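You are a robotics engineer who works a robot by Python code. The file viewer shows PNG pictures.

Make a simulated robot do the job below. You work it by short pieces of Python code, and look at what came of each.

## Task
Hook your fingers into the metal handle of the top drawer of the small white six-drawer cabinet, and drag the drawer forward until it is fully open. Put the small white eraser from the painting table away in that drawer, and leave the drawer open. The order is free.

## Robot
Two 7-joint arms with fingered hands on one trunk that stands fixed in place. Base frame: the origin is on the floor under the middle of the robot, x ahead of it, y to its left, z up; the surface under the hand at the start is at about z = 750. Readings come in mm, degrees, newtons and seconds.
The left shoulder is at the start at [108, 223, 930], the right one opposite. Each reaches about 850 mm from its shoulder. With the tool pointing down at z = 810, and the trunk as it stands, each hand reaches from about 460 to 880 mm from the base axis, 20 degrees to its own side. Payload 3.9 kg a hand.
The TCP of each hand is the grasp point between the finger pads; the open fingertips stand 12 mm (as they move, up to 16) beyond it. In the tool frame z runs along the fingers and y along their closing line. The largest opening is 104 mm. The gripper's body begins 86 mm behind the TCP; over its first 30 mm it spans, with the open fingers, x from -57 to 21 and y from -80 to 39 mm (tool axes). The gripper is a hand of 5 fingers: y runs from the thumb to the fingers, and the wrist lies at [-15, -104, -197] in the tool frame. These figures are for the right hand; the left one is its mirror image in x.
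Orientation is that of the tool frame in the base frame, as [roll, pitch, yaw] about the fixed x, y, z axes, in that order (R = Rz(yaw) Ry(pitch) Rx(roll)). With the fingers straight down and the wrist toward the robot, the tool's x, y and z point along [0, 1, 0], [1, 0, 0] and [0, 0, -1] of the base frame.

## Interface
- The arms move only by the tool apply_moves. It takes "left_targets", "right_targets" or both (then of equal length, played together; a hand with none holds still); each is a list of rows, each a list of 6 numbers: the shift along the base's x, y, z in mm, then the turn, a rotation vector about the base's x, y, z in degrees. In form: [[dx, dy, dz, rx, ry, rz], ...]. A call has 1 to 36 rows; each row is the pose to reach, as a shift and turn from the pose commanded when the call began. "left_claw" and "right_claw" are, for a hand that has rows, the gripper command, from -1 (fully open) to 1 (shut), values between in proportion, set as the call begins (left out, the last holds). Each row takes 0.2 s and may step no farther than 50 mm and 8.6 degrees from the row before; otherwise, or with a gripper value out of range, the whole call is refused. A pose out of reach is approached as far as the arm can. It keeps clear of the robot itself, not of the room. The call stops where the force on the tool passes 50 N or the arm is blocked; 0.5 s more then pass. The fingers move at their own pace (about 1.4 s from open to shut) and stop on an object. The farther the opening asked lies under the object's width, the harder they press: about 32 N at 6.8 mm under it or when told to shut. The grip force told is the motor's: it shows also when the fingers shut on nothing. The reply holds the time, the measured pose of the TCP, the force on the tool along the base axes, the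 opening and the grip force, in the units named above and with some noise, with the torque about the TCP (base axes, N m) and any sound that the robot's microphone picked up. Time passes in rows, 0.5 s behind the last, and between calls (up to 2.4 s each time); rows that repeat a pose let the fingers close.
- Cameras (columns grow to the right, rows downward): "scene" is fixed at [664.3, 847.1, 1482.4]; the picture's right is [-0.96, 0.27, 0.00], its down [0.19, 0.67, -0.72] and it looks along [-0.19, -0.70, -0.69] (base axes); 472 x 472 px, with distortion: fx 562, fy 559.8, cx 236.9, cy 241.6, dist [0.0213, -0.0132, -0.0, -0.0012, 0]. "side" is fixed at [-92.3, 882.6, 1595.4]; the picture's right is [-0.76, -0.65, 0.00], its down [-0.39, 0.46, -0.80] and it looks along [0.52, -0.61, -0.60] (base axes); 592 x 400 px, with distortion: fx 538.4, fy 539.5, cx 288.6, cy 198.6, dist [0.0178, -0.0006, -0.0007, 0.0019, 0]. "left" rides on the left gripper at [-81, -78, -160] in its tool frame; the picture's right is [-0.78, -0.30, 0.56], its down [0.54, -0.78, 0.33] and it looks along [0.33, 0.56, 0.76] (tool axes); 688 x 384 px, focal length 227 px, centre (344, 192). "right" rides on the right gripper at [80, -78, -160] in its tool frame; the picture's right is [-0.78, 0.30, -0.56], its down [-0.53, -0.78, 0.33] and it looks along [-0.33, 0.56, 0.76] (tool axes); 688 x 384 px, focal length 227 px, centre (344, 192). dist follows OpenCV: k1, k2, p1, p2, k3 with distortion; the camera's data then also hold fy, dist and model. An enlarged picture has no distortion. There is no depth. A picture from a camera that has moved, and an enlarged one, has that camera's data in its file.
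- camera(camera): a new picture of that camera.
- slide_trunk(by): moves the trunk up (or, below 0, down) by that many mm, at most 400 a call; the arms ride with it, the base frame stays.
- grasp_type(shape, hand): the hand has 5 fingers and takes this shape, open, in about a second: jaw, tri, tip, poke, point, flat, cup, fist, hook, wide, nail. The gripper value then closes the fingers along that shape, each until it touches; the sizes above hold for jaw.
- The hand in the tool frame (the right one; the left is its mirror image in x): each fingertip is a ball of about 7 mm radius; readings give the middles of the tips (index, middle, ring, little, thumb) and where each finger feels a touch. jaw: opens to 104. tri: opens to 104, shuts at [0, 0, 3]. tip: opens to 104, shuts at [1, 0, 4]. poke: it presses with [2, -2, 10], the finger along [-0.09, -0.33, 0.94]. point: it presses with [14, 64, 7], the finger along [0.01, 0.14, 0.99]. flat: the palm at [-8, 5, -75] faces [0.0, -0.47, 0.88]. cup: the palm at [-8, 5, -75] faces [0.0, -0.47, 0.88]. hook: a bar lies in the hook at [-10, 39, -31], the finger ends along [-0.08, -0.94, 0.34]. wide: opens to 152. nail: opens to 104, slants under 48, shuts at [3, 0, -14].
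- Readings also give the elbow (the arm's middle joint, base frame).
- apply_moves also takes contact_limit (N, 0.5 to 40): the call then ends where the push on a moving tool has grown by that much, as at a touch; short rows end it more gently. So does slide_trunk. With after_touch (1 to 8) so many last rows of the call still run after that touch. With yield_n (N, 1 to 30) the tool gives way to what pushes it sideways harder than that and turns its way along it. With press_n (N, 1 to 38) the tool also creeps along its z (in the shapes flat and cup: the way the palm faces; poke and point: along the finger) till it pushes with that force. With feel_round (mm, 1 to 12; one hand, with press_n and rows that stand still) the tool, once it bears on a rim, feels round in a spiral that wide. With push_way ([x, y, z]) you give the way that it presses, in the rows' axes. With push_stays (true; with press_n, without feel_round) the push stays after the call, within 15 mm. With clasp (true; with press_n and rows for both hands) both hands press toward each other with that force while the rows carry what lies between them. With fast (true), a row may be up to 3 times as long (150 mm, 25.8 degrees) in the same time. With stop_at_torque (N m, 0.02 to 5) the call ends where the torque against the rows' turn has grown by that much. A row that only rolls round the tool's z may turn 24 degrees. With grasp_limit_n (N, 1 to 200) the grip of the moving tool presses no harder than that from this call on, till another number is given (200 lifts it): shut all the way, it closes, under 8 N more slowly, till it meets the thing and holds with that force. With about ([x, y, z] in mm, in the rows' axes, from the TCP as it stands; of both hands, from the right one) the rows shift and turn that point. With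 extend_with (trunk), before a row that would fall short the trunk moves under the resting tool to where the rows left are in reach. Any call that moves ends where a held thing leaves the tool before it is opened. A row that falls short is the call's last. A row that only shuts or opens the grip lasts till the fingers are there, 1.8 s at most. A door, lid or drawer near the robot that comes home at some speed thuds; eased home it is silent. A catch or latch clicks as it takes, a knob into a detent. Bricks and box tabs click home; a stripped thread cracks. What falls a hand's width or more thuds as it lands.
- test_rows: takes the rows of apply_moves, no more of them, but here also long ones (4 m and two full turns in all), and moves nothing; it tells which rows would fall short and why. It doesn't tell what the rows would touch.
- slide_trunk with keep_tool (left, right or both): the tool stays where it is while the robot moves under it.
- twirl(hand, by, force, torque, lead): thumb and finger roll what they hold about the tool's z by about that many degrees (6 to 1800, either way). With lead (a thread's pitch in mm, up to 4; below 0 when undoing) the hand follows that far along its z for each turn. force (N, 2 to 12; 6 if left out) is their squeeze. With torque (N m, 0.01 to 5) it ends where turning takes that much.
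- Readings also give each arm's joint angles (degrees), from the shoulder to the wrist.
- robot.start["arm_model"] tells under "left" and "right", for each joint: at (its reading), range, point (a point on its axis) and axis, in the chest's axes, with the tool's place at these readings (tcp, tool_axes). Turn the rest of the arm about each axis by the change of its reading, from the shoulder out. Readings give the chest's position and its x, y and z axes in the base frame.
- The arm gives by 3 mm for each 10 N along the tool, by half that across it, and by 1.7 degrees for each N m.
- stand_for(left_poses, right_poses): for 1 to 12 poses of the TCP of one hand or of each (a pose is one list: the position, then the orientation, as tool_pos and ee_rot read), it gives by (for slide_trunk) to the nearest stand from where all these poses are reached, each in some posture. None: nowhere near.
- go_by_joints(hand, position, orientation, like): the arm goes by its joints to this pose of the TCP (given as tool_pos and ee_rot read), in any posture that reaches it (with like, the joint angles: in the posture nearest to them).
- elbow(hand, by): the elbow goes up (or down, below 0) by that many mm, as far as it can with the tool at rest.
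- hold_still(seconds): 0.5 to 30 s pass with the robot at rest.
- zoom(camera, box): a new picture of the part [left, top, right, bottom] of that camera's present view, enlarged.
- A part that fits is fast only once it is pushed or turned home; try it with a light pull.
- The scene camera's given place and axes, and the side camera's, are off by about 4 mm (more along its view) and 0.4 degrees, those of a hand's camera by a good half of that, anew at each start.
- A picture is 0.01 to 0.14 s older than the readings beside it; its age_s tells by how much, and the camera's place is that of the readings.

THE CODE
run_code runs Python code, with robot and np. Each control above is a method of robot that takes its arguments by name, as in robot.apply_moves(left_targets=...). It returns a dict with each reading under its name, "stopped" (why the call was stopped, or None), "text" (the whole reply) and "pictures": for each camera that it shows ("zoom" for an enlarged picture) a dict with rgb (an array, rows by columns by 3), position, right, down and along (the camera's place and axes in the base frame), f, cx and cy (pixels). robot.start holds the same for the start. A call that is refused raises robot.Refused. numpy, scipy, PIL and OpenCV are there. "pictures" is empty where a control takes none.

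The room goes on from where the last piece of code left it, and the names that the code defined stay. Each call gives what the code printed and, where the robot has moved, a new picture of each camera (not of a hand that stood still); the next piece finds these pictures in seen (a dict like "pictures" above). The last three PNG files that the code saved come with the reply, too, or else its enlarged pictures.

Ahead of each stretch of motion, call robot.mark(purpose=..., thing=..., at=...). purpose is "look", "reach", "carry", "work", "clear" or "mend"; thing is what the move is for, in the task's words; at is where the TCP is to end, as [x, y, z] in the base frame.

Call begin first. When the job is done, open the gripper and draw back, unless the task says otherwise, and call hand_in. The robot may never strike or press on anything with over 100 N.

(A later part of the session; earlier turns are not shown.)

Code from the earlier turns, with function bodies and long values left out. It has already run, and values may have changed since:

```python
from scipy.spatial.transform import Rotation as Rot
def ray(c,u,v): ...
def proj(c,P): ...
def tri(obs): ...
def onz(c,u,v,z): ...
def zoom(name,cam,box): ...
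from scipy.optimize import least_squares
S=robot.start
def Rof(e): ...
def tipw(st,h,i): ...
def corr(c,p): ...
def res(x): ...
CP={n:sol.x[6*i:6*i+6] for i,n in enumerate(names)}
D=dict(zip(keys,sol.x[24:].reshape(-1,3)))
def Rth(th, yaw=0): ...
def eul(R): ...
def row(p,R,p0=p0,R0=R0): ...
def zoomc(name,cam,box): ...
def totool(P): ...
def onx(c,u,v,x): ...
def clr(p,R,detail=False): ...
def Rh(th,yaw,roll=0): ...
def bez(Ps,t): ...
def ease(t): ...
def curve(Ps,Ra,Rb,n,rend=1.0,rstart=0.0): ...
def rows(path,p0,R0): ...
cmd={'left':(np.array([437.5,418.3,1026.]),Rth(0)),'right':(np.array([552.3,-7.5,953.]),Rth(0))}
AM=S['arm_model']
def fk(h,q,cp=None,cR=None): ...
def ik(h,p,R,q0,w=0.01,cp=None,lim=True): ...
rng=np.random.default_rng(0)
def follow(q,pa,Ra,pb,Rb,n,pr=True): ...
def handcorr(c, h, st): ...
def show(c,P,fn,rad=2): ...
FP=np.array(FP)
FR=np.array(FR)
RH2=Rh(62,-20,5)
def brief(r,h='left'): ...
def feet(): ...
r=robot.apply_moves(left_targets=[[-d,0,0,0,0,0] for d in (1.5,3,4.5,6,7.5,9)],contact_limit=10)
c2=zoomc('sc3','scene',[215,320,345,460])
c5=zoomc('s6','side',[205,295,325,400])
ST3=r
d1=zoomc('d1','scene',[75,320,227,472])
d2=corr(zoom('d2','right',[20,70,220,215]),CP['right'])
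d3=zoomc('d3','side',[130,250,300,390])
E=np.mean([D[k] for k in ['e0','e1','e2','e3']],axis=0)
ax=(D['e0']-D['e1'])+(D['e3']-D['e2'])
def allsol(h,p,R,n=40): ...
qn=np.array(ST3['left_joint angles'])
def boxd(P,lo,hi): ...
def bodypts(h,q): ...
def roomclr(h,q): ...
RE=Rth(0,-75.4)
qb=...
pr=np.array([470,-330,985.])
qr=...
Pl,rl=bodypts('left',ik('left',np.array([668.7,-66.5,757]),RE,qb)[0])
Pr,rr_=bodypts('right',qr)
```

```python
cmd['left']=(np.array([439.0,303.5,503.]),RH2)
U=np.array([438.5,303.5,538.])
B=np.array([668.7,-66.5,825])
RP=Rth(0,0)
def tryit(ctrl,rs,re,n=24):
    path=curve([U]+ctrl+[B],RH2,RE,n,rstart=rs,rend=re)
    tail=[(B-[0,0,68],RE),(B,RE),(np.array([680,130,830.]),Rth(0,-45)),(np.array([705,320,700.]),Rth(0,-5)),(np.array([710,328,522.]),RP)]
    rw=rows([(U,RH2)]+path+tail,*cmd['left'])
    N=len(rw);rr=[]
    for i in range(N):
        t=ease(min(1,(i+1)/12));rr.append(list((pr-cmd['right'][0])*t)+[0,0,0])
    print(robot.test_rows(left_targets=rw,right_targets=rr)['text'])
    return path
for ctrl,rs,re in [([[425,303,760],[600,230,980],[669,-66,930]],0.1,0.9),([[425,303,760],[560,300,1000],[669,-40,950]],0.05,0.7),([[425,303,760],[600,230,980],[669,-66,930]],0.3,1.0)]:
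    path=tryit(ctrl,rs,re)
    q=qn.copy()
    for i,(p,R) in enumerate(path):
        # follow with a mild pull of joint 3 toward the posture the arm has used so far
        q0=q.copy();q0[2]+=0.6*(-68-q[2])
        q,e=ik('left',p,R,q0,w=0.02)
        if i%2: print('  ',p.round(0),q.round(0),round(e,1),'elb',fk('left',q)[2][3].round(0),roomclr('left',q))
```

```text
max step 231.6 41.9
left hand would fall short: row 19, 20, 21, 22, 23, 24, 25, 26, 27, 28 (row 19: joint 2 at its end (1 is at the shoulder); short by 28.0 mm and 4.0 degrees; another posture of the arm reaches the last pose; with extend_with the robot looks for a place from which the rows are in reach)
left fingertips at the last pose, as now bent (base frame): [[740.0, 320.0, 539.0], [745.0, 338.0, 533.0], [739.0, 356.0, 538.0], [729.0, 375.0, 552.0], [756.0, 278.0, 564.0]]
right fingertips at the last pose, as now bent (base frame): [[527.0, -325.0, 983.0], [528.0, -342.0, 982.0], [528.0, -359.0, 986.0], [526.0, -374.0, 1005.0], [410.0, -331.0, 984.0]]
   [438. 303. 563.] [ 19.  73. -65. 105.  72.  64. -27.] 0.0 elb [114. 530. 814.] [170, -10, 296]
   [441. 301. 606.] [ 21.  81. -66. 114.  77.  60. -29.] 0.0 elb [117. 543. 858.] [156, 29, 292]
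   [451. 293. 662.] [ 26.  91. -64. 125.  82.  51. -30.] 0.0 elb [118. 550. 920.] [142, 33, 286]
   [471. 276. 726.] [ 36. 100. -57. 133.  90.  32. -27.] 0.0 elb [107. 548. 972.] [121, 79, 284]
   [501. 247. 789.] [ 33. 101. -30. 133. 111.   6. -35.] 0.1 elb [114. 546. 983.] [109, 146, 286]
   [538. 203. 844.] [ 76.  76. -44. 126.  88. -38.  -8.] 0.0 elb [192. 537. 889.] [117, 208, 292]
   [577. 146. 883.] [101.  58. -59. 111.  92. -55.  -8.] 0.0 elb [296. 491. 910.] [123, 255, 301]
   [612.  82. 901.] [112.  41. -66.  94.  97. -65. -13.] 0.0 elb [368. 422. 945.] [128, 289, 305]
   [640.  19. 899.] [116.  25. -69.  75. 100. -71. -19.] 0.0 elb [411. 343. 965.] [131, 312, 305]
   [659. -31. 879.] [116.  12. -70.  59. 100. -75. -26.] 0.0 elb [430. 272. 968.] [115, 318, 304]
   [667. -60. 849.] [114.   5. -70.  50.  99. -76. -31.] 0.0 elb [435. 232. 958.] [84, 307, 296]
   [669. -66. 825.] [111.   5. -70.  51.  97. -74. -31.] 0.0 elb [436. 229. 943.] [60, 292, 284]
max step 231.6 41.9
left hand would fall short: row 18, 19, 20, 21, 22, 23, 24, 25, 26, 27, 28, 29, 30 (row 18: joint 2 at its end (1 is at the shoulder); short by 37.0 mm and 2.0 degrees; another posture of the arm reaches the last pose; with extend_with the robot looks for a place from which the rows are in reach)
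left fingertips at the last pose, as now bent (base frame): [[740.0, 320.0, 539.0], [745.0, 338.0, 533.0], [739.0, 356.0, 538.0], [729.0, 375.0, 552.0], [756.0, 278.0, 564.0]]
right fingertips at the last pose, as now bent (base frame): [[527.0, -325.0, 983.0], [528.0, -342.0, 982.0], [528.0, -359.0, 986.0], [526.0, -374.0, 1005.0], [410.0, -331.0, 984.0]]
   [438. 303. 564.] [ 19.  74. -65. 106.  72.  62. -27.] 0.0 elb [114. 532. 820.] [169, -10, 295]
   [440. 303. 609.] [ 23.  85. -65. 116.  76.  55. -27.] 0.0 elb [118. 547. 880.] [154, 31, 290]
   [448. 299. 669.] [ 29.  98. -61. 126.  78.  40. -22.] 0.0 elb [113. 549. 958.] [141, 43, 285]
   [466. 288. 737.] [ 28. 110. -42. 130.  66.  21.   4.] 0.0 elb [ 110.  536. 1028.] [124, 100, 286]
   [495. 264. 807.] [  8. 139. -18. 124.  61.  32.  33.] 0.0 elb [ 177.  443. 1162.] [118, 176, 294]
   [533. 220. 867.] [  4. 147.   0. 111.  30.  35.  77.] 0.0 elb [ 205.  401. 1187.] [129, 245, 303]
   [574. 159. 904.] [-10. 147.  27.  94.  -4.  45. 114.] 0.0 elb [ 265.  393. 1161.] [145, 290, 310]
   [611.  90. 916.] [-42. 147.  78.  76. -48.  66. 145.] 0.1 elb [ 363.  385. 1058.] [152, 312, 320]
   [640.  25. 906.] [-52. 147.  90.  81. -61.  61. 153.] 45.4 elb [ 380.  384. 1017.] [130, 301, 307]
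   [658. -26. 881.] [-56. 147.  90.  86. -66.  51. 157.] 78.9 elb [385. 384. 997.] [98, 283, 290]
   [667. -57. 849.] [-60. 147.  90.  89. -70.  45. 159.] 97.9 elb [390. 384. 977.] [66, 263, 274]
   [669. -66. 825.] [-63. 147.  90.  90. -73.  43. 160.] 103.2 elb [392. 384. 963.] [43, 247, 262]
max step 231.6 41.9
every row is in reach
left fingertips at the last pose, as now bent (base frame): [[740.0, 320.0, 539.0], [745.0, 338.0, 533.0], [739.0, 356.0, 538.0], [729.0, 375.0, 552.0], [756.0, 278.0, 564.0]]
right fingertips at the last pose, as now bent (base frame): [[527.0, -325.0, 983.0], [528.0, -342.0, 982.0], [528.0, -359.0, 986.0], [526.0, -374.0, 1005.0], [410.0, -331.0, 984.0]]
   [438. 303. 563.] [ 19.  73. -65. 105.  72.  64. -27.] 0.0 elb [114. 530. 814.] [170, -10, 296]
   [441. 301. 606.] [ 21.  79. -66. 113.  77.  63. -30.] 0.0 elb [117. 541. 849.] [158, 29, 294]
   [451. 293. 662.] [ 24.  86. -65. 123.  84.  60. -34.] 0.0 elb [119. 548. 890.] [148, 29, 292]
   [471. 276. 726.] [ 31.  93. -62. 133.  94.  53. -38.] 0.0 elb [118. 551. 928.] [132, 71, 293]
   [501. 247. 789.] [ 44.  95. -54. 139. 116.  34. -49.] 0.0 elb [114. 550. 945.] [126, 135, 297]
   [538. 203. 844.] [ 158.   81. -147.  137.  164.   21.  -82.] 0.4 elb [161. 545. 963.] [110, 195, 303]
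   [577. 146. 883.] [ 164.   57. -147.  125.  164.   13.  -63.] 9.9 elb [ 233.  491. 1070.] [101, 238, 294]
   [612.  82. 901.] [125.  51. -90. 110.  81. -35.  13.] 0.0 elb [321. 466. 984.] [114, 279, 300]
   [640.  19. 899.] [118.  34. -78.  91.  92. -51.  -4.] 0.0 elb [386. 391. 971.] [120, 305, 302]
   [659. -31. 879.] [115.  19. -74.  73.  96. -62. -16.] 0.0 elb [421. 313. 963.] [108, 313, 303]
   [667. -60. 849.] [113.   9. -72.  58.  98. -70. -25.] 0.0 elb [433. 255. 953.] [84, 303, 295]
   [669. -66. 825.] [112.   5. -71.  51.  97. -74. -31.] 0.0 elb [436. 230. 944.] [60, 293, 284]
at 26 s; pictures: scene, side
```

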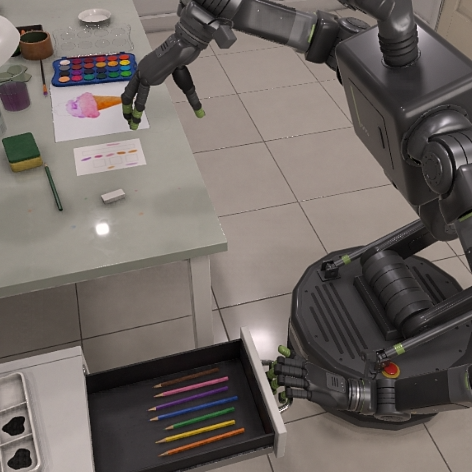

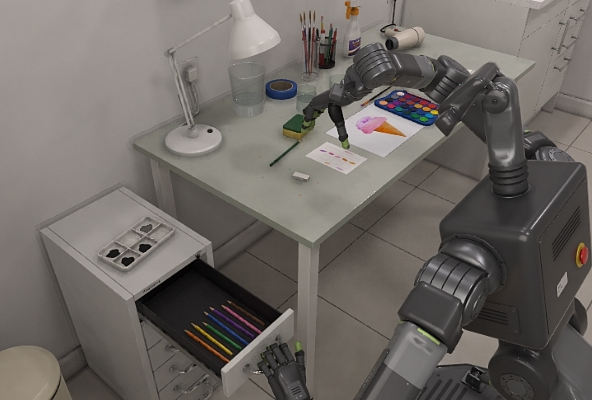

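```python
from scipy.optimize import minimize
import time
A0=np.array([432,303.5,600.])
qa=follow(qn,[440,303,504],RH2,A0,RH2,4,pr=False)
qb,e=ik('left',B,RE,np.array([111,5,-70,51,97,-74,-31.]))
print(qa,qb)
def jpath(x,n):
    c1=qa+(qb-qa)/3+x[:7];c2=qa+(qb-qa)*2/3+x[7:]
    return [bez([qa,c1,c2,qb],t) for t in np.linspace(0,1,n)]
BOX=[([480,-1200,680],[1200,118,750]),([463,203,500],[779,435,597]),([779,181,0],[1180,457,640])]
def resid(x):
    Q=jpath(x,15);P=[];o=[];Rs=[]
    for i,q in enumerate(Q):
        Pb,rb=bodypts('left',q);p,R,J=fk('left',q);P.append(p);Rs.append(R)
        for k,(lo,hi) in enumerate(BOX):
            need=[55,min(55,20+12*i),60][k]
            o.append(0.5*max(0,need-(boxd(Pb,lo,hi)-rb).min()))
        o.append(1.0*max(0,q[1]-80));o.append(0.3*(q[2]+68));o.append(0.1*(q[4]-85))
    P=np.array(P)
    o+=list(0.12*np.diff(P,2,axis=0).ravel())+list(0.03*np.diff(P,axis=0).ravel())
    W=np.array([Rot.from_matrix(b@a.T).as_rotvec(degrees=True) for a,b in zip(Rs,Rs[1:])])
    o+=list(0.35*W.ravel())+list(0.01*x)
    return np.array(o)
t0=time.time()
x0=np.zeros(14);x0[[0,7]]=[25,25];x0[[3,10]]=[10,25]
so=least_squares(resid,x0,max_nfev=25);print(time.time()-t0,so.cost)
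for q in jpath(so.x,15):
    p,R,J=fk('left',q);print(p.round(0),eul(R).round(0),q.round(0),'elb',J[3].round(0),roomclr('left',q))
```

```text
[ 15.7   78.56 -61.91 112.7   75.17  63.69 -29.25] [111.36   4.54 -70.21  50.7   96.68 -73.93 -30.75]
2.286722183227539 84.81115033522217
[432. 304. 600.] [120.  -5.  70.] [ 16.  79. -62. 113.  75.  64. -29.] elb [111. 540. 847.] [163, 26, 302]
[442. 268. 655.] [114.  -3.  66.] [ 23.  81. -65. 120.  75.  63. -30.] elb [119. 543. 858.] [128, 29, 302]
[456. 240. 697.] [111.  -3.  63.] [ 31.  82. -67. 124.  76.  59. -30.] elb [127. 544. 865.] [99, 42, 302]
[473. 216. 727.] [111.  -4.  59.] [ 39.  81. -68. 127.  77.  52. -29.] elb [136. 544. 868.] [77, 66, 297]
[495. 195. 747.] [113.  -7.  55.] [ 48.  80. -69. 127.  79.  42. -29.] elb [148. 542. 867.] [64, 88, 287]
[522. 178. 761.] [116. -10.  51.] [ 56.  78. -69. 126.  82.  31. -29.] elb [165. 539. 863.] [56, 104, 268]
[553. 166. 773.] [122. -12.  48.] [ 65.  74. -68. 123.  85.  18. -28.] elb [188. 533. 860.] [54, 118, 243]
[587. 156. 785.] [128. -14.  44.] [ 74.  70. -68. 118.  88.   4. -28.] elb [217. 524. 858.] [55, 135, 221]
[619. 147. 800.] [135. -15.  40.] [ 82.  64. -67. 112.  91. -10. -28.] elb [252. 509. 861.] [54, 155, 204]
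[646. 135. 818.] [143. -14.  36.] [ 90.  57. -66. 104.  93. -25. -27.] elb [291. 488. 870.] [55, 178, 199]
[667. 115. 835.] [150. -12.  32.] [ 97.  49. -66.  96.  96. -38. -27.] elb [332. 458. 883.] [59, 204, 204]
[680.  87. 850.] [158.  -9.  28.] [102.  40. -66.  86.  97. -50. -28.] elb [370. 418. 901.] [69, 230, 217]
[685.  46. 856.] [165.  -6.  23.] [107.  29. -67.  75.  98. -61. -28.] elb [402. 367. 920.] [80, 255, 235]
[681.  -5. 849.] [173.  -3.  18.] [110.  18. -68.  63.  98. -69. -29.] elb [426. 303. 935.] [80, 278, 256]
[669. -66. 825.] [180.  -0.  15.] [111.   5. -70.  51.  97. -74. -31.] elb [436. 230. 943.] [60, 292, 284]
at 26 s; pictures: none, as the robot has not moved
```

```python
robot.mark(purpose='clear',thing='metal handle of the top drawer',at=[438,303.5,538])
pts_=[(441,303.5,503.3),(442.2,303.5,506),(442.2,303.5,512),(441.8,303.5,519),(440.5,303.5,526),(438.5,303.5,533),(437,303.5,540)]
print([clr(np.array(p)+[315.2,0,0],RH2).round(1) for p in pts_])
rw=rows([(np.array(p),RH2) for p in pts_],*cmd['left'])
r=robot.apply_moves(left_targets=rw,contact_limit=12);brief(r)
c5b=zoomc('s6','side',[205,295,325,400])
c2b=zoomc('sc3','scene',[215,320,345,460])
```

```text
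[np.float64(1.3), np.float64(1.9), np.float64(1.9), np.float64(2.3), np.float64(3.6), np.float64(5.6), np.float64(7.1)]
max step 7.3 0.0
stopped: None
  tool_pos [437.2, 302.2, 540.1]
  ee_rot [119.9, -4.6, 69.8]
  force [-0.4, -0.7, -0.2]
  moment [0.0, 0.02, 0.0]
  opening 40.0
  finger_force 0.1
  fingertips [[-7.8, 32.9, -15.4], [10.7, 37.3, -11.0], [27.4, 30.8, -16.2], [46.8, 21.4, -31.0], [-49.8, 47.5, -41.5]]
  joint angles [16.4, 68.8, -62.6, 100.7, 69.3, 63.4, -25.4]
  elbow [109.4, 522.4, 794.2]
 chest [71.7, 1.9, 943.5]
 * left joints allow a turn about the tool's z of: [110.0, -130.0]
at 28 s; pictures: scene, left, side, 080_zoom.png, 081_zoom.png
```

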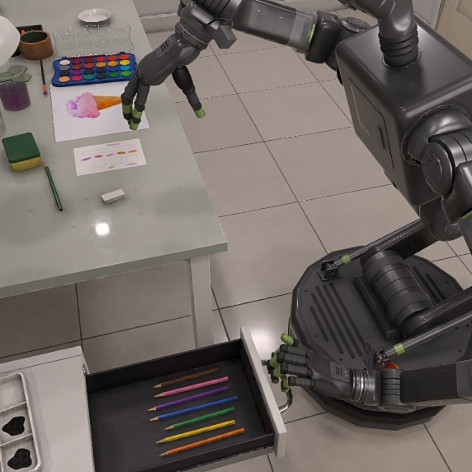

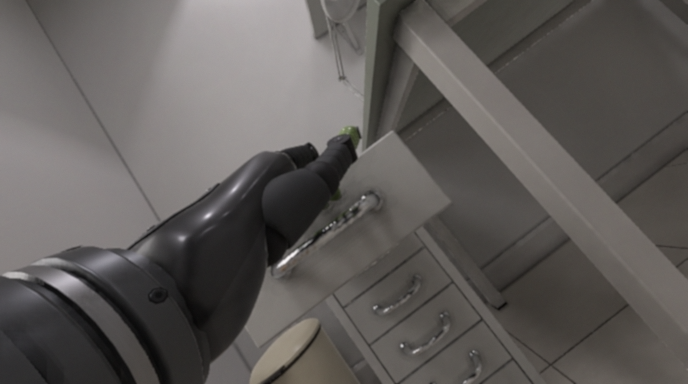

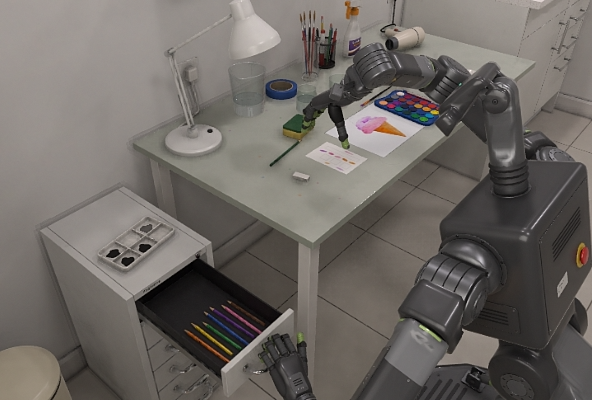

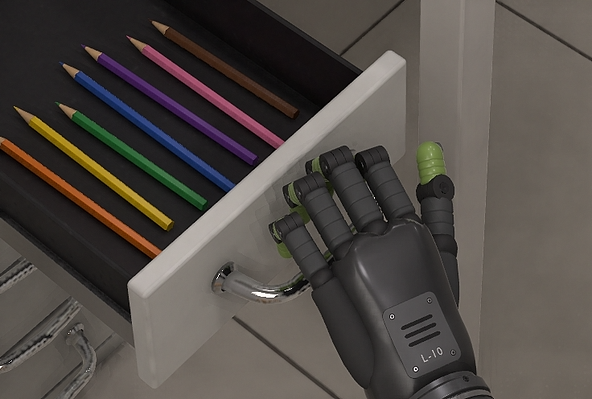

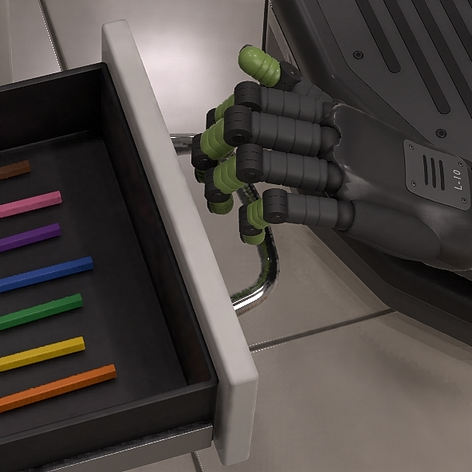

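```python
cmd['left']=(np.array([437.,303.5,540.]),RH2)
qa,_=ik('left',cmd['left'][0],RH2,np.array(r['left_joint angles']))
def fclr(p,R,lo=[463,203,500],hi=[779,435,597]): return (boxd(p+FP@R.T,lo,hi)-FR).min()
def resid(x):
    Q=jpath(x,19);P=[];o=[];Rs=[]
    for i,q in enumerate(Q):
        Pb,rb=bodypts('left',q);p,R,J=fk('left',q);P.append(p);Rs.append(R)
        o.append(0.5*max(0,min(75,58+6*(18-i))-(boxd(Pb,*BOX[0])-rb).min()))
        o.append(1.0*max(0,min(60,6+13*i)-fclr(p,R)))
        o.append(1.0*max(0,q[1]-80));o.append(0.3*(q[2]+68));o.append(0.1*(q[4]-85))
    P=np.array(P)
    o+=list(0.15*np.diff(P,2,axis=0).ravel())+list(0.03*np.diff(P,axis=0).ravel())
    W=np.array([Rot.from_matrix(b@a.T).as_rotvec(degrees=True) for a,b in zip(Rs,Rs[1:])])
    o+=list(0.6*W.ravel())+list(0.01*x)
    return np.array(o)
so=least_squares(resid,so.x,max_nfev=30)
n=24
c1_=qa+(qb-qa)/3+so.x[:7];c2_=qa+(qb-qa)*2/3+so.x[7:]
Q=[bez([qa,c1_,c2_,qb],ease(i/n)) for i in range(1,n+1)]
path=[fk('left',q)[:2] for q in Q];path[-1]=(B,RE)
pr=np.array([490,-310,975.])
rr=[list((pr-cmd['right'][0])*ease(min(1,(i+1)/14)))+[0,0,0] for i in range(n)]
qr=np.array(r['right_joint angles']);q2=qa.copy()
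for i,q in enumerate(Q):
    p,R,J=fk('left',q);qr,_=ik('right',cmd['right'][0]+rr[i][:3],Rth(0),qr);q2,e=ik('left',p,R,q2)
    Pl,rl=bodypts('left',q);Pr,rr_=bodypts('right',qr)
    print(p.round(0),eul(R).round(0),q2.round(0),roomclr('left',q2),round(fclr(p,R)),'arms',round((np.linalg.norm(Pl[:,None]-Pr[None],axis=2)-rl[:,None]-rr_[None]).min()))
rw=rows(path,*cmd['left'])
tail=[row(p,R,*cmd['left']) for p,R in [(B-[0,0,68],RE),(B,RE),(np.array([680,130,830.]),Rth(0,-45)),(np.array([705,320,700.]),Rth(0,-5)),(np.array([710,328,522.]),RP)]]
print(robot.test_rows(left_targets=rw+tail,right_targets=rr+[rr[-1]]*5)['text'])
```

```text
[452. 303. 552.] [120.  -5.  69.] [ 18.  70. -62. 102.  70.  60. -24.] [171, -25, 281] -7 arms 408
[471. 301. 571.] [121.  -6.  68.] [ 21.  72. -60. 104.  71.  56. -24.] [162, -7, 261] 2 arms 411
[493. 298. 594.] [122.  -6.  66.] [ 24.  74. -59. 106.  72.  50. -23.] [152, -12, 239] 25 arms 417
[515. 294. 619.] [123.  -7.  64.] [ 28.  76. -57. 109.  74.  43. -22.] [144, -24, 218] 50 arms 422
[535. 287. 646.] [125.  -8.  62.] [ 32.  78. -55. 111.  75.  36. -21.] [135, -7, 202] 77 arms 422
[553. 279. 673.] [127.  -8.  60.] [ 37.  79. -52. 113.  77.  27. -20.] [125, 20, 192] 103 arms 424
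[569. 269. 698.] [130.  -9.  57.] [ 42.  78. -50. 114.  78.  18. -19.] [113, 47, 187] 128 arms 428
[583. 258. 721.] [133.  -9.  55.] [ 48.  77. -49. 115.  77.   8. -15.] [101, 72, 185] 150 arms 434
[598. 244. 742.] [136. -10.  52.] [ 66.  77. -62. 114.  75.   1. -10.] [89, 96, 186] 171 arms 440
[612. 229. 762.] [140. -10.  49.] [ 72.  73. -61. 112.  86.  -9. -19.] [80, 118, 189] 190 arms 445
[627. 212. 781.] [143. -11.  46.] [ 78.  68. -61. 110.  86. -19. -18.] [75, 140, 193] 208 arms 447
[641. 193. 799.] [147. -11.  43.] [ 84.  63. -61. 106.  86. -29. -18.] [75, 161, 199] 226 arms 444
[654. 172. 816.] [151. -11.  40.] [ 90.  57. -62. 102.  86. -37. -17.] [79, 181, 201] 245 arms 435
[666. 147. 830.] [155. -11.  37.] [ 96.  51. -63.  97.  87. -44. -17.] [80, 199, 207] 264 arms 419
[674. 120. 842.] [159. -11.  34.] [100.  45. -64.  92.  88. -51. -18.] [75, 217, 213] 283 arms 392
[680.  92. 850.] [163. -10.  31.] [104.  38. -66.  86.  89. -56. -19.] [75, 234, 223] 300 arms 364
[682.  63. 854.] [167.  -8.  28.] [107.  32. -67.  80.  91. -60. -20.] [80, 250, 233] 315 arms 335
[682.  34. 855.] [170.  -7.  25.] [109.  26. -68.  74.  92. -64. -22.] [84, 264, 245] 330 arms 307
[680.   8. 852.] [173.  -5.  22.] [110.  21. -69.  69.  94. -67. -23.] [84, 275, 255] 342 arms 282
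[678. -15. 847.] [176.  -4.  20.] [111.  16. -70.  64.  95. -69. -25.] [81, 285, 264] 352 arms 261
[674. -34. 841.] [177.  -2.  18.] [112.  12. -70.  59.  96. -71. -27.] [77, 292, 272] 361 arms 244
[672. -49. 835.] [179.  -1.  16.] [112.   9. -70.  56.  96. -72. -29.] [71, 293, 277] 367 arms 232
[670. -60. 829.] [179.  -1.  15.] [112.   6. -71.  53.  97. -73. -30.] [65, 293, 281] 371 arms 223
[669. -66. 825.] [180.  -0.  15.] [112.   5. -71.  51.  97. -74. -31.] [60, 293, 284] 374 arms 218
max step 34.1 4.7
every row is in reach
left fingertips at the last pose, as now bent (base frame): [[741.0, 320.0, 538.0], [745.0, 338.0, 533.0], [739.0, 356.0, 538.0], [729.0, 375.0, 552.0], [756.0, 278.0, 564.0]]
right fingertips at the last pose, as now bent (base frame): [[547.0, -305.0, 973.0], [548.0, -322.0, 972.0], [548.0, -339.0, 976.0], [546.0, -354.0, 995.0], [430.0, -311.0, 974.0]]
at 28 s; pictures: scene, side
```

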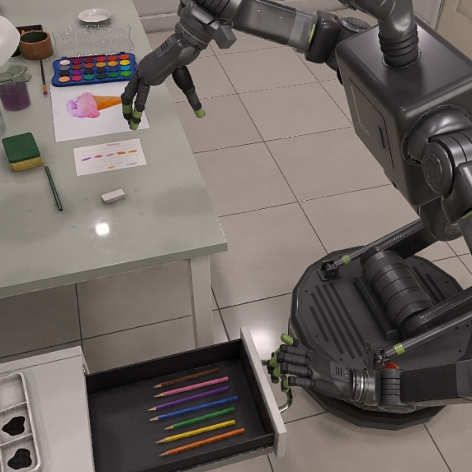

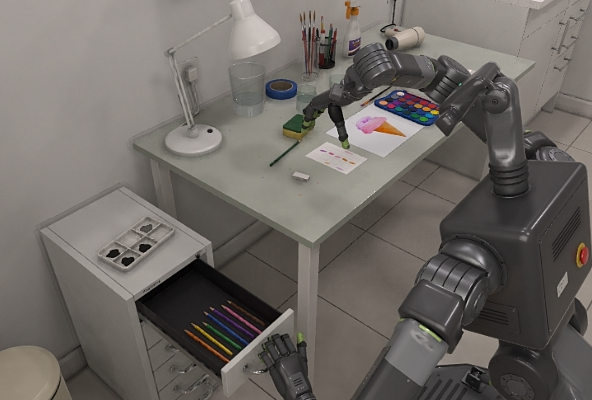

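```python
from scipy.interpolate import CubicSpline, PchipInterpolator
K=np.array([(437,303.5,540),(434,303,580),(443,300,625),(488,290,682),(558,265,733),(615,225,778),(654,172,820),(680,92,852),(681,8,852),B])
KR=[RH2,RH2,path[1][1],path[3][1],path[6][1],path[9][1],path[12][1],path[15][1],path[18][1],RE]
s=np.r_[0,np.cumsum(np.linalg.norm(np.diff(K,axis=0),axis=1))];s/=s[-1]
cs=CubicSpline(s,K,bc_type='natural');rv=PchipInterpolator(s,np.array([Rot.from_matrix(R@RH2.T).as_rotvec() for R in KR]))
n=26
path2=[(cs(ease(i/n)),Rot.from_rotvec(rv(ease(i/n))).as_matrix()@RH2) for i in range(1,n+1)]
rr=[list((pr-cmd['right'][0])*ease(min(1,(i+1)/14)))+[0,0,0] for i in range(n)]
q2=qa.copy()
for p,R in path2:
    q2,e=ik('left',p,R,q2)
    print(p.round(0),eul(R).round(0),q2.round(0),roomclr('left',q2),round(fclr(p,R)))
rw=rows(path2,*cmd['left'])
print(robot.test_rows(left_targets=rw+tail,right_targets=rr+[rr[-1]]*5)['text'])
```

```text
[436. 303. 548.] [120.  -5.  70.] [ 16.  70. -62. 102.  70.  63. -25.] [175, -18, 297] 8
[435. 303. 561.] [120.  -5.  70.] [ 16.  72. -62. 105.  71.  63. -26.] [171, -9, 299] 11
[434. 303. 577.] [120.  -5.  70.] [ 15.  75. -62. 108.  73.  63. -28.] [167, 4, 299] 19
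[435. 302. 597.] [120.  -5.  69.] [ 16.  78. -61. 112.  75.  62. -29.] [161, 22, 298] 34
[441. 301. 619.] [121.  -5.  68.] [ 17.  82. -60. 116.  76.  60. -29.] [156, 34, 294] 54
[452. 298. 642.] [121.  -6.  67.] [ 18.  85. -58. 119.  78.  57. -29.] [151, 23, 285] 75
[469. 294. 664.] [122.  -6.  65.] [ 21.  87. -56. 121.  81.  52. -28.] [145, 16, 272] 95
[491. 289. 685.] [123.  -7.  64.] [ 24.  88. -53. 122.  83.  45. -28.] [139, 30, 257] 116
[516. 282. 704.] [125.  -8.  62.] [ 29.  88. -49. 122.  85.  36. -26.] [130, 50, 240] 134
[542. 272. 722.] [128.  -8.  59.] [ 34.  85. -46. 121.  87.  24. -26.] [120, 70, 224] 152
[568. 260. 740.] [131.  -9.  56.] [ 41.  81. -43. 119.  90.  11. -27.] [108, 90, 211] 169
[592. 244. 759.] [135. -10.  53.] [ 45.  73. -35. 116.  78.  -6. -16.] [96, 111, 202] 187
[615. 225. 778.] [140. -10.  49.] [ 56.  67. -37. 113.  81. -21. -19.] [86, 134, 200] 205
[634. 203. 797.] [145. -11.  45.] [ 67.  60. -40. 109.  81. -34. -19.] [81, 157, 202] 224
[651. 178. 816.] [150. -11.  41.] [ 76.  53. -43. 104.  81. -45. -19.] [82, 180, 204] 245
[664. 151. 832.] [155. -11.  38.] [ 84.  47. -46.  98.  81. -53. -19.] [83, 200, 209] 265
[674. 122. 844.] [159. -11.  34.] [ 91.  40. -49.  92.  81. -60. -19.] [77, 219, 215] 284
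[680.  91. 852.] [163. -10.  31.] [ 96.  34. -51.  86.  81. -65. -20.] [77, 231, 224] 301
[683.  62. 856.] [167.  -8.  28.] [100.  28. -54.  80.  82. -69. -21.] [82, 240, 235] 317
[683.  33. 856.] [170.  -7.  25.] [102.  22. -55.  74.  83. -72. -22.] [84, 250, 245] 331
[681.   8. 852.] [173.  -5.  22.] [104.  17. -57.  69.  84. -74. -24.] [84, 257, 255] 342
[678. -14. 846.] [175.  -4.  20.] [105.  13. -58.  64.  85. -76. -25.] [80, 262, 263] 351
[675. -32. 840.] [177.  -3.  18.] [106.  10. -58.  60.  85. -77. -27.] [75, 265, 269] 359
[672. -47. 833.] [178.  -1.  17.] [106.   7. -59.  56.  86. -78. -28.] [70, 268, 275] 365
[670. -59. 828.] [179.  -1.  15.] [107.   4. -59.  53.  86. -79. -30.] [64, 270, 280] 370
[669. -66. 825.] [-180.    0.   15.] [107.   3. -60.  51.  86. -79. -31.] [60, 271, 284] 374
max step 35.2 6.1
every row is in reach
left fingertips at the last pose, as now bent (base frame): [[741.0, 320.0, 538.0], [745.0, 338.0, 533.0], [739.0, 356.0, 538.0], [729.0, 375.0, 552.0], [756.0, 278.0, 564.0]]
right fingertips at the last pose, as now bent (base frame): [[547.0, -305.0, 973.0], [548.0, -322.0, 972.0], [548.0, -339.0, 976.0], [546.0, -354.0, 995.0], [430.0, -311.0, 974.0]]
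at 28 s; pictures: scene, side
```

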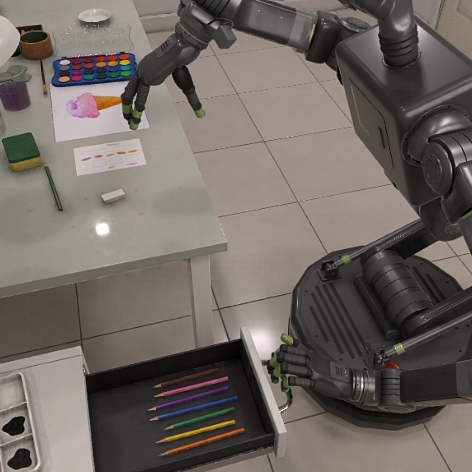

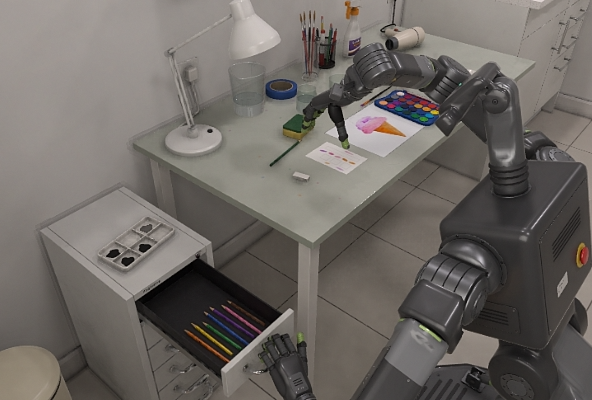

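```python
robot.mark(purpose='reach',thing='small white eraser',at=[669,-66,762])
r=robot.apply_moves(left_targets=rw,right_targets=rr);brief(r);print(r['right_tool_pos'])
if r['stopped'] is None:
    cmd['left']=(B,RE);cmd['right']=(pr,Rth(0))
    r=robot.grasp_type(shape='tip',hand='left');brief(r)
```

```text
stopped: None
  tool_pos [667.8, -68.3, 824.0]
  ee_rot [180.0, 0.1, 14.7]
  force [0.1, 0.8, -0.9]
  moment [-0.03, 0.03, 0.01]
  opening 40.0
  finger_force 0.1
  fingertips [[-7.8, 32.9, -15.4], [10.7, 37.3, -11.0], [27.4, 30.8, -16.2], [46.8, 21.4, -31.0], [-49.8, 47.5, -41.5]]
  joint angles [127.6, 5.7, -107.0, 52.6, 134.4, -58.0, -37.7]
  elbow [422.1, 236.7, 1021.5]
 chest [72.8, -1.8, 943.6]
 * left joints allow a turn about the tool's z of: [20.0, -80.0]
 * right joints allow a turn about the tool's z of: [80.0, -30.0]
[488.1, -312.0, 974.0]
stopped: None
  tool_pos [668.0, -68.0, 824.0]
  ee_rot [180.0, 0.1, 14.7]
  force [-0.2, 0.3, 0.3]
  moment [0.03, 0.01, 0.03]
  opening 91.6
  finger_force 0.1
  fingertips [[-1.4, 56.9, 2.4], [8.5, -3.5, -44.3], [25.0, -5.3, -49.7], [37.7, -7.2, -58.1], [-7.7, -52.6, 3.8]]
  joint angles [127.6, 5.8, -107.0, 52.7, 134.4, -57.9, -37.7]
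  elbow [422.1, 236.7, 1021.5]
 chest [72.8, -1.8, 943.5]
at 36 s; pictures: scene, right, left, side
```

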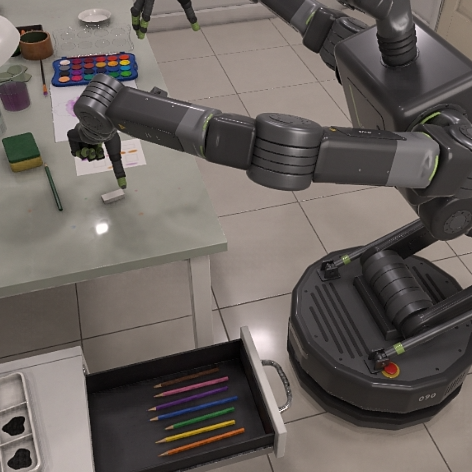

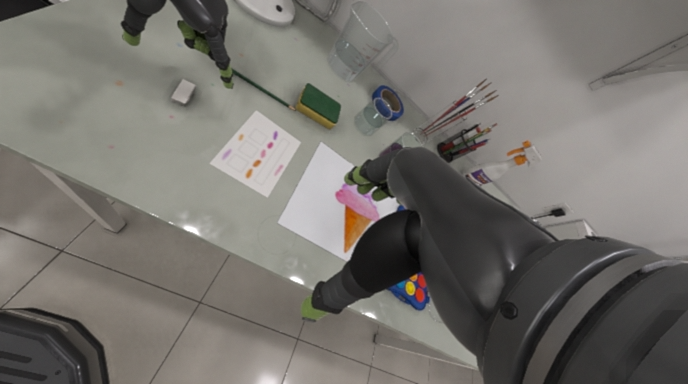

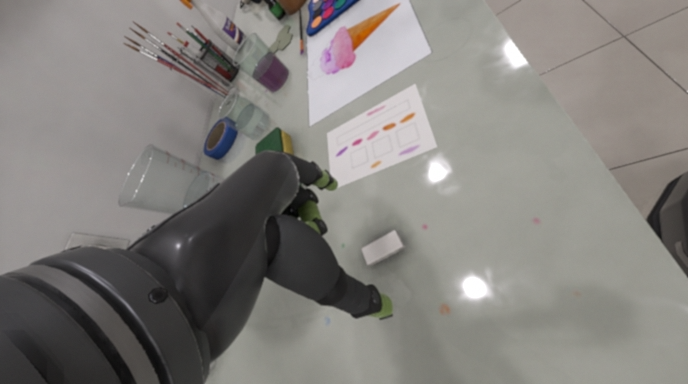

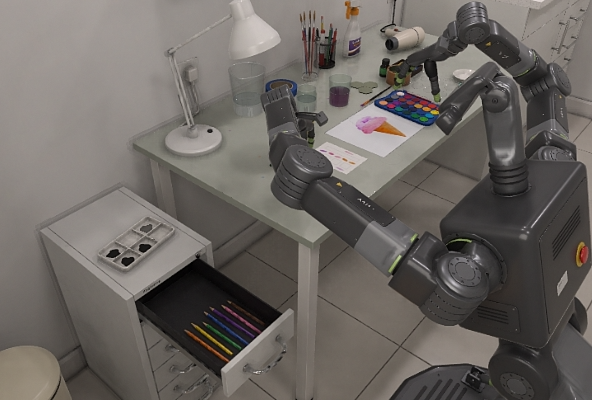

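```python
ST4=r
ce=handcorr(zoom('le','left',[345,215,425,280]),'left',r)
show(ce,[D[k] for k in ['e0','e1','e2','e3']],'a.png')
cr_=handcorr(zoom('re','right',[150,65,220,115]),'right',r)
show(cr_,[D[k] for k in ['e0','e1','e2','e3']],'b.png')
print([proj(ce,D[k]).round(0).tolist() for k in ['e0','e1','e2','e3']],ce['f']/((E-ce['position'])@ce['along']))
```

```text
[[207.0, 193.0], [403.0, 82.0], [450.0, 179.0], [243.0, 289.0]] 5.58153365384922
at 39 s; pictures: a.png, b.png
```

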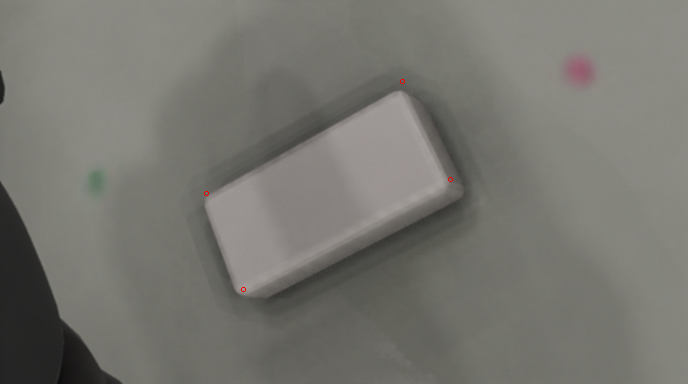

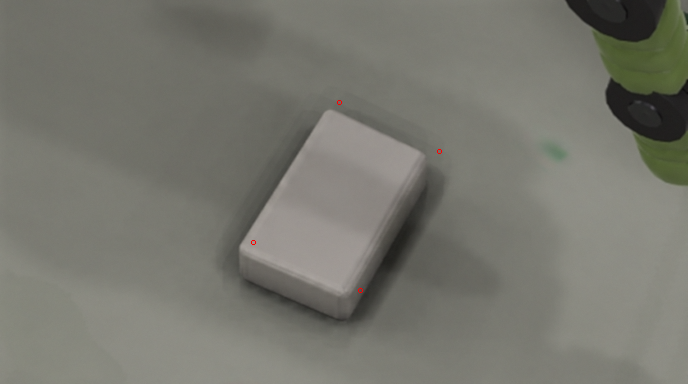

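```python
E2=np.mean([onz(ce,u,v,760.5) for u,v in [(205,201),(402,90),(447,185),(240,293)]],axis=0);print(E2)
G=np.array([E2[0]+0.5,E2[1]+1.0,778.])
n=7
path=[(B+(G-B)*ease(i/n),RE) for i in range(1,n+1)]
r=robot.apply_moves(left_targets=rows(path,*cmd['left']),left_claw=0.27);brief(r)
cmd['left']=(G,RE)
tp=[tipw(r,'left',i) for i in (0,4)];print(tp,(tp[0]+tp[1])/2)
ce=handcorr(zoom('le','left',[310,180,420,280]),'left',r)
cr_=handcorr(zoom('re','right',[140,50,230,120]),'right',r)
cs_=zoomc('se','scene',[75,150,155,230])
```

```text
[669.2 -65.4 760.5]
max step 9.2 0.0
stopped: None
  tool_pos [669.7, -64.2, 779.2]
  ee_rot [-179.9, 0.1, 14.7]
  force [0.6, 0.1, 0.0]
  moment [0.03, -0.01, -0.01]
  opening 37.7
  finger_force 0.1
  fingertips [[-0.8, 27.0, 4.2], [9.0, -2.7, -46.5], [24.6, -7.4, -55.0], [35.4, -8.4, -61.8], [0.3, -26.2, 3.0]]
  joint angles [123.3, 6.9, -107.2, 55.1, 131.3, -53.8, -38.0]
  elbow [430.4, 243.1, 998.5]
 chest [72.9, -1.8, 943.6]
 * left joints allow a turn about the tool's z of: [20.0, -80.0]
[array([675.77, -90.51, 774.95]), array([663.34, -38.78, 776.25])] [669.55 -64.65 775.6 ]
at 43 s; pictures: scene, left, side, 093_zoom.png, 094_zoom.png, 095_zoom.png
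```

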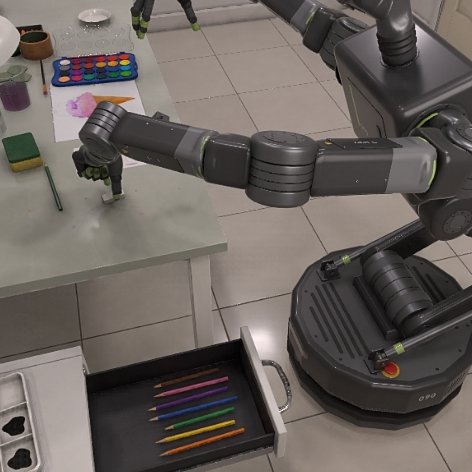

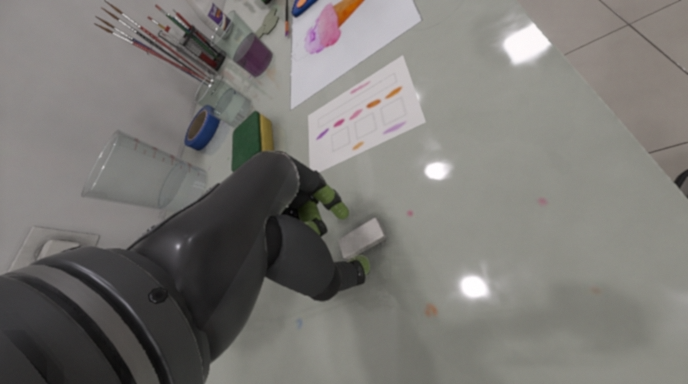

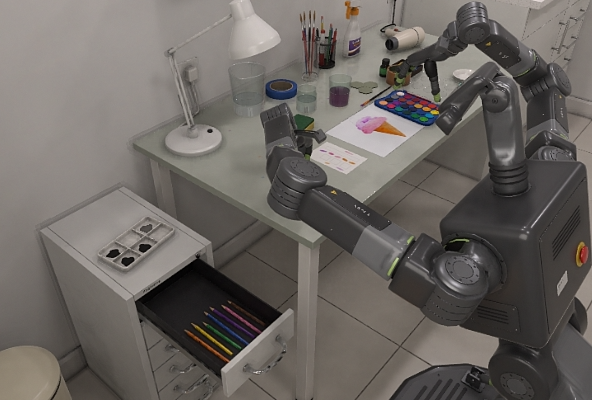

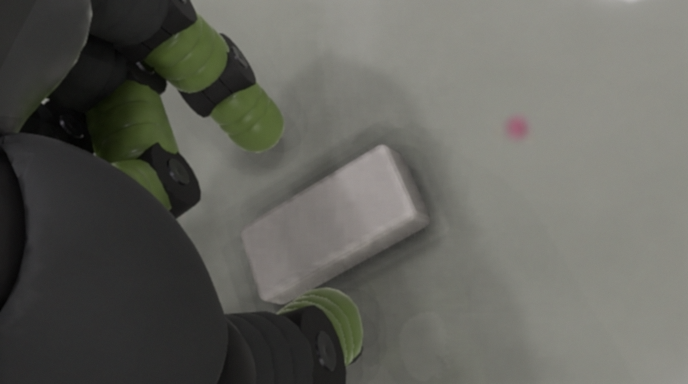

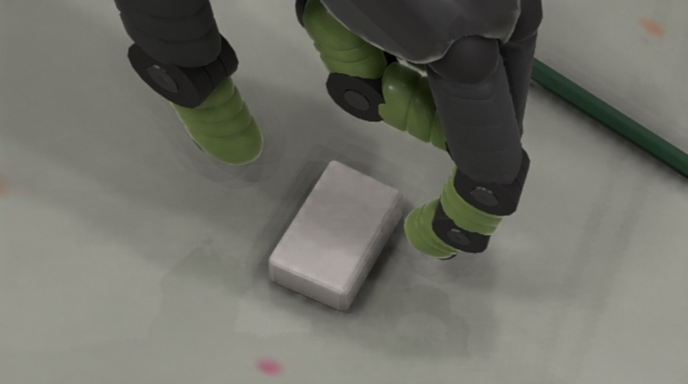

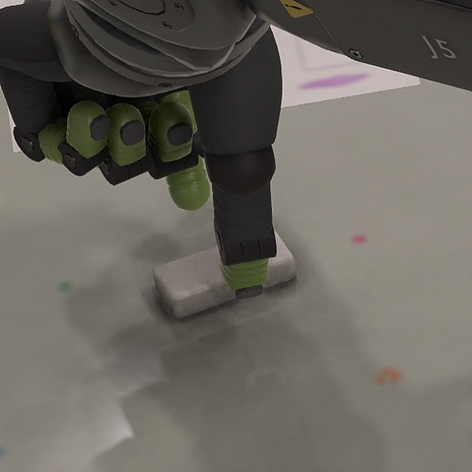

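```python
print(np.mean([onz(ce,u,v,760.5) for u,v in [(242,232),(385,146),(416,214),(266,301)]],axis=0))
rw=[[-0.3,-0.7,-d,0,0,0] for d in (4,8,11,13.5,15,16,17,18,19,20,21)]
r=robot.apply_moves(left_targets=rw,contact_limit=2);brief(r)
tp=[tipw(r,'left',i) for i in (0,4)];print(tp,(tp[0]+tp[1])/2)
ce=handcorr(zoom('le','left',[310,180,420,280]),'left',r)
cr_=handcorr(zoom('re','right',[140,50,230,120]),'right',r)
```

```text
[666.68 -63.64 760.5 ]
stopped: stopped in row 9 (left hand): the force on the tool changed by as much as was asked; the commanded pose now lies on the row's line, as far along as the tool got
  tool_pos [668.8, -64.7, 762.2]
  ee_rot [179.9, 0.1, 14.7]
  force [0.8, -0.7, 2.8]
  moment [-0.02, -0.05, 0.02]
  opening 36.3
  finger_force 0.1
  fingertips [[-0.8, 27.0, 4.2], [9.0, -2.7, -46.5], [24.6, -7.4, -55.0], [35.4, -8.4, -61.8], [0.0, -26.9, 3.2]]
  joint angles [121.5, 7.0, -107.0, 55.5, 130.1, -52.5, -38.2]
  elbow [429.7, 240.4, 988.2]
 chest [72.6, -1.7, 943.6]
 * left_touch: [[-2.5, 27.9, 12.6], -, -, -, -]
 * left joints allow a turn about the tool's z of: [20.0, -80.0]
 * stopped in row 9 (left hand): the force on the tool changed by as much as was asked; the commanded pose now lies on the row's line, as far along as the tool got
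[array([674.87, -91.03, 758.05]), array([661.97, -38.69, 758.95])] [668.42 -64.86 758.5 ]
at 45 s; pictures: scene, left, side, 098_zoom.png, 099_zoom.png
```

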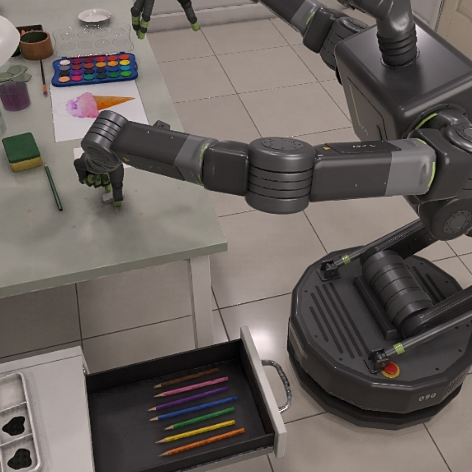

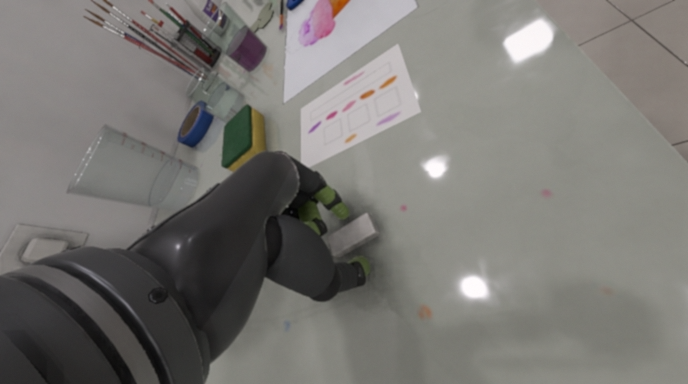

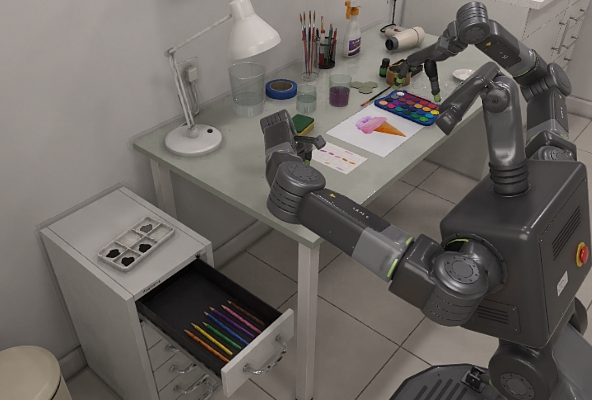

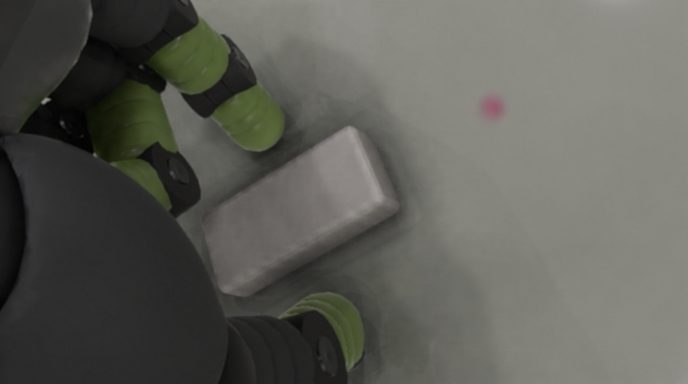

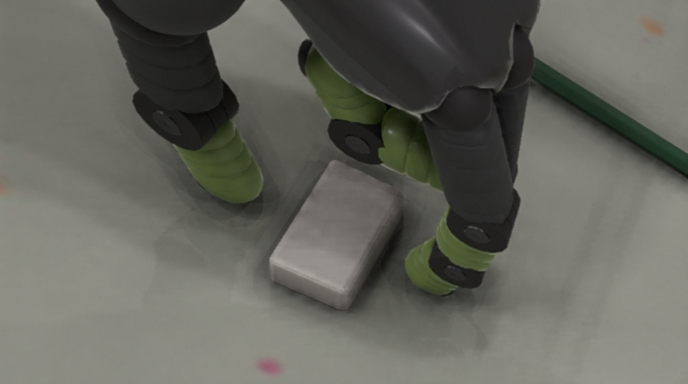

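```python
r=robot.apply_moves(left_targets=[[0,0,0.5,0,0,0]],left_claw=1,grasp_limit_n=7);brief(r)
ce=handcorr(zoom('le','left',[310,180,420,280]),'left',r)
cr_=handcorr(zoom('re','right',[140,50,230,120]),'right',r)
```

```text
stopped: None
  tool_pos [668.8, -66.2, 764.1]
  ee_rot [180.0, 0.1, 14.7]
  force [0.3, 0.1, 2.1]
  moment [-0.03, -0.02, -0.03]
  opening 9.8
  finger_force 5.9
  fingertips [[-0.4, 14.5, 4.5], [9.0, -2.7, -46.5], [24.6, -7.4, -55.0], [35.4, -8.4, -61.8], [0.0, -18.0, 4.1]]
  joint angles [121.6, 7.0, -107.0, 55.6, 130.1, -52.5, -38.0]
  elbow [430.2, 242.9, 988.7]
 chest [72.6, -1.9, 943.6]
 * left_touch: [[-1.4, 12.5, 8.2], -, -, -, [-0.5, -10.8, 4.0]]
 * left joints allow a turn about the tool's z of: [20.0, -80.0]
at 46 s; pictures: scene, left, side, 102_zoom.png, 103_zoom.png
```

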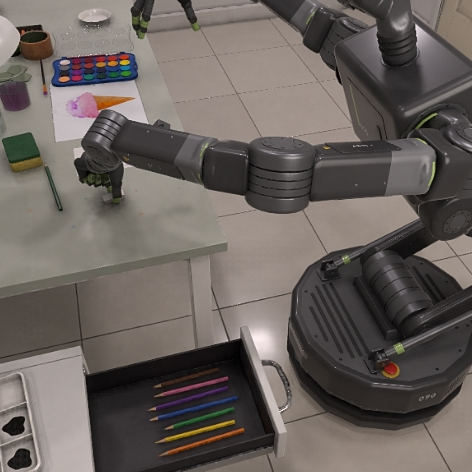

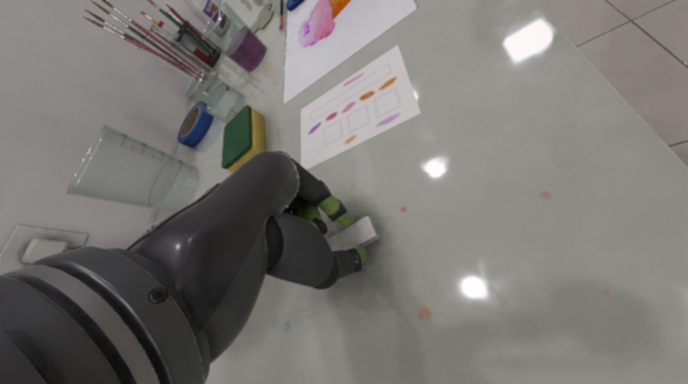

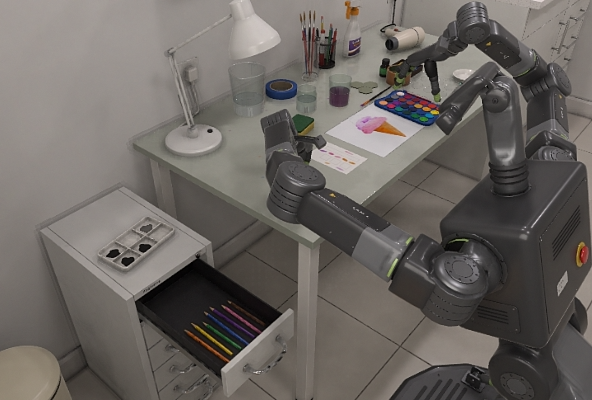

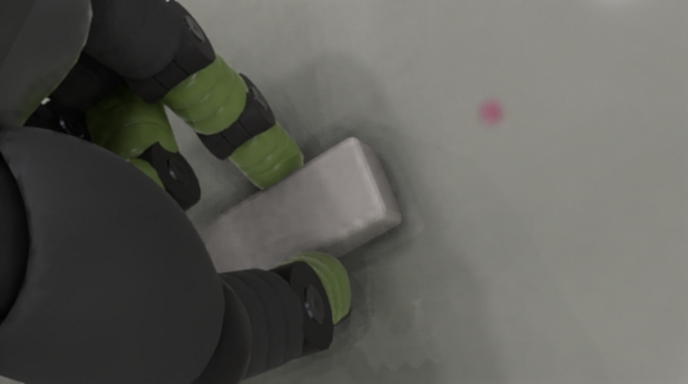

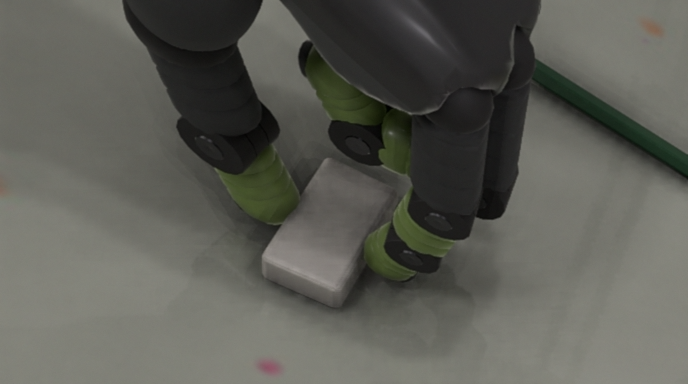

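```python
robot.mark(purpose='carry',thing='small white eraser, into the top drawer',at=[712,328,528])
pg=np.array(r['left_tool_pos'])
r=robot.apply_moves(left_targets=[[0,0,d,0,0,0] for d in (3,8,15,23,31)]);brief(r)
ce=handcorr(zoom('le','left',[310,180,420,280]),'left',r)
cr_=handcorr(zoom('re','right',[140,40,230,110]),'right',r)
cs_=zoomc('se','scene',[75,150,155,230])
```

```text
stopped: None
  tool_pos [668.5, -66.1, 793.1]
  ee_rot [-179.9, 0.1, 14.7]
  force [-0.2, -0.6, -0.4]
  moment [0.01, -0.01, -0.01]
  opening 12.2
  finger_force 7.2
  fingertips [[-0.5, 13.6, 5.2], [8.2, -3.0, -58.6], [24.7, -4.9, -65.1], [36.7, -5.8, -69.6], [-0.3, -17.6, 3.2]]
  joint angles [123.9, 7.0, -105.2, 55.0, 129.9, -55.6, -36.8]
  elbow [429.0, 246.5, 1000.4]
 chest [72.8, -1.8, 943.5]
 * left_touch: [[-0.9, 9.1, 5.1], -, -, -, [0.4, -10.9, 3.3]]
 * left joints allow a turn about the tool's z of: [20.0, -80.0]
at 48 s; pictures: scene, left, side, 106_zoom.png, 107_zoom.png, 108_zoom.png
```

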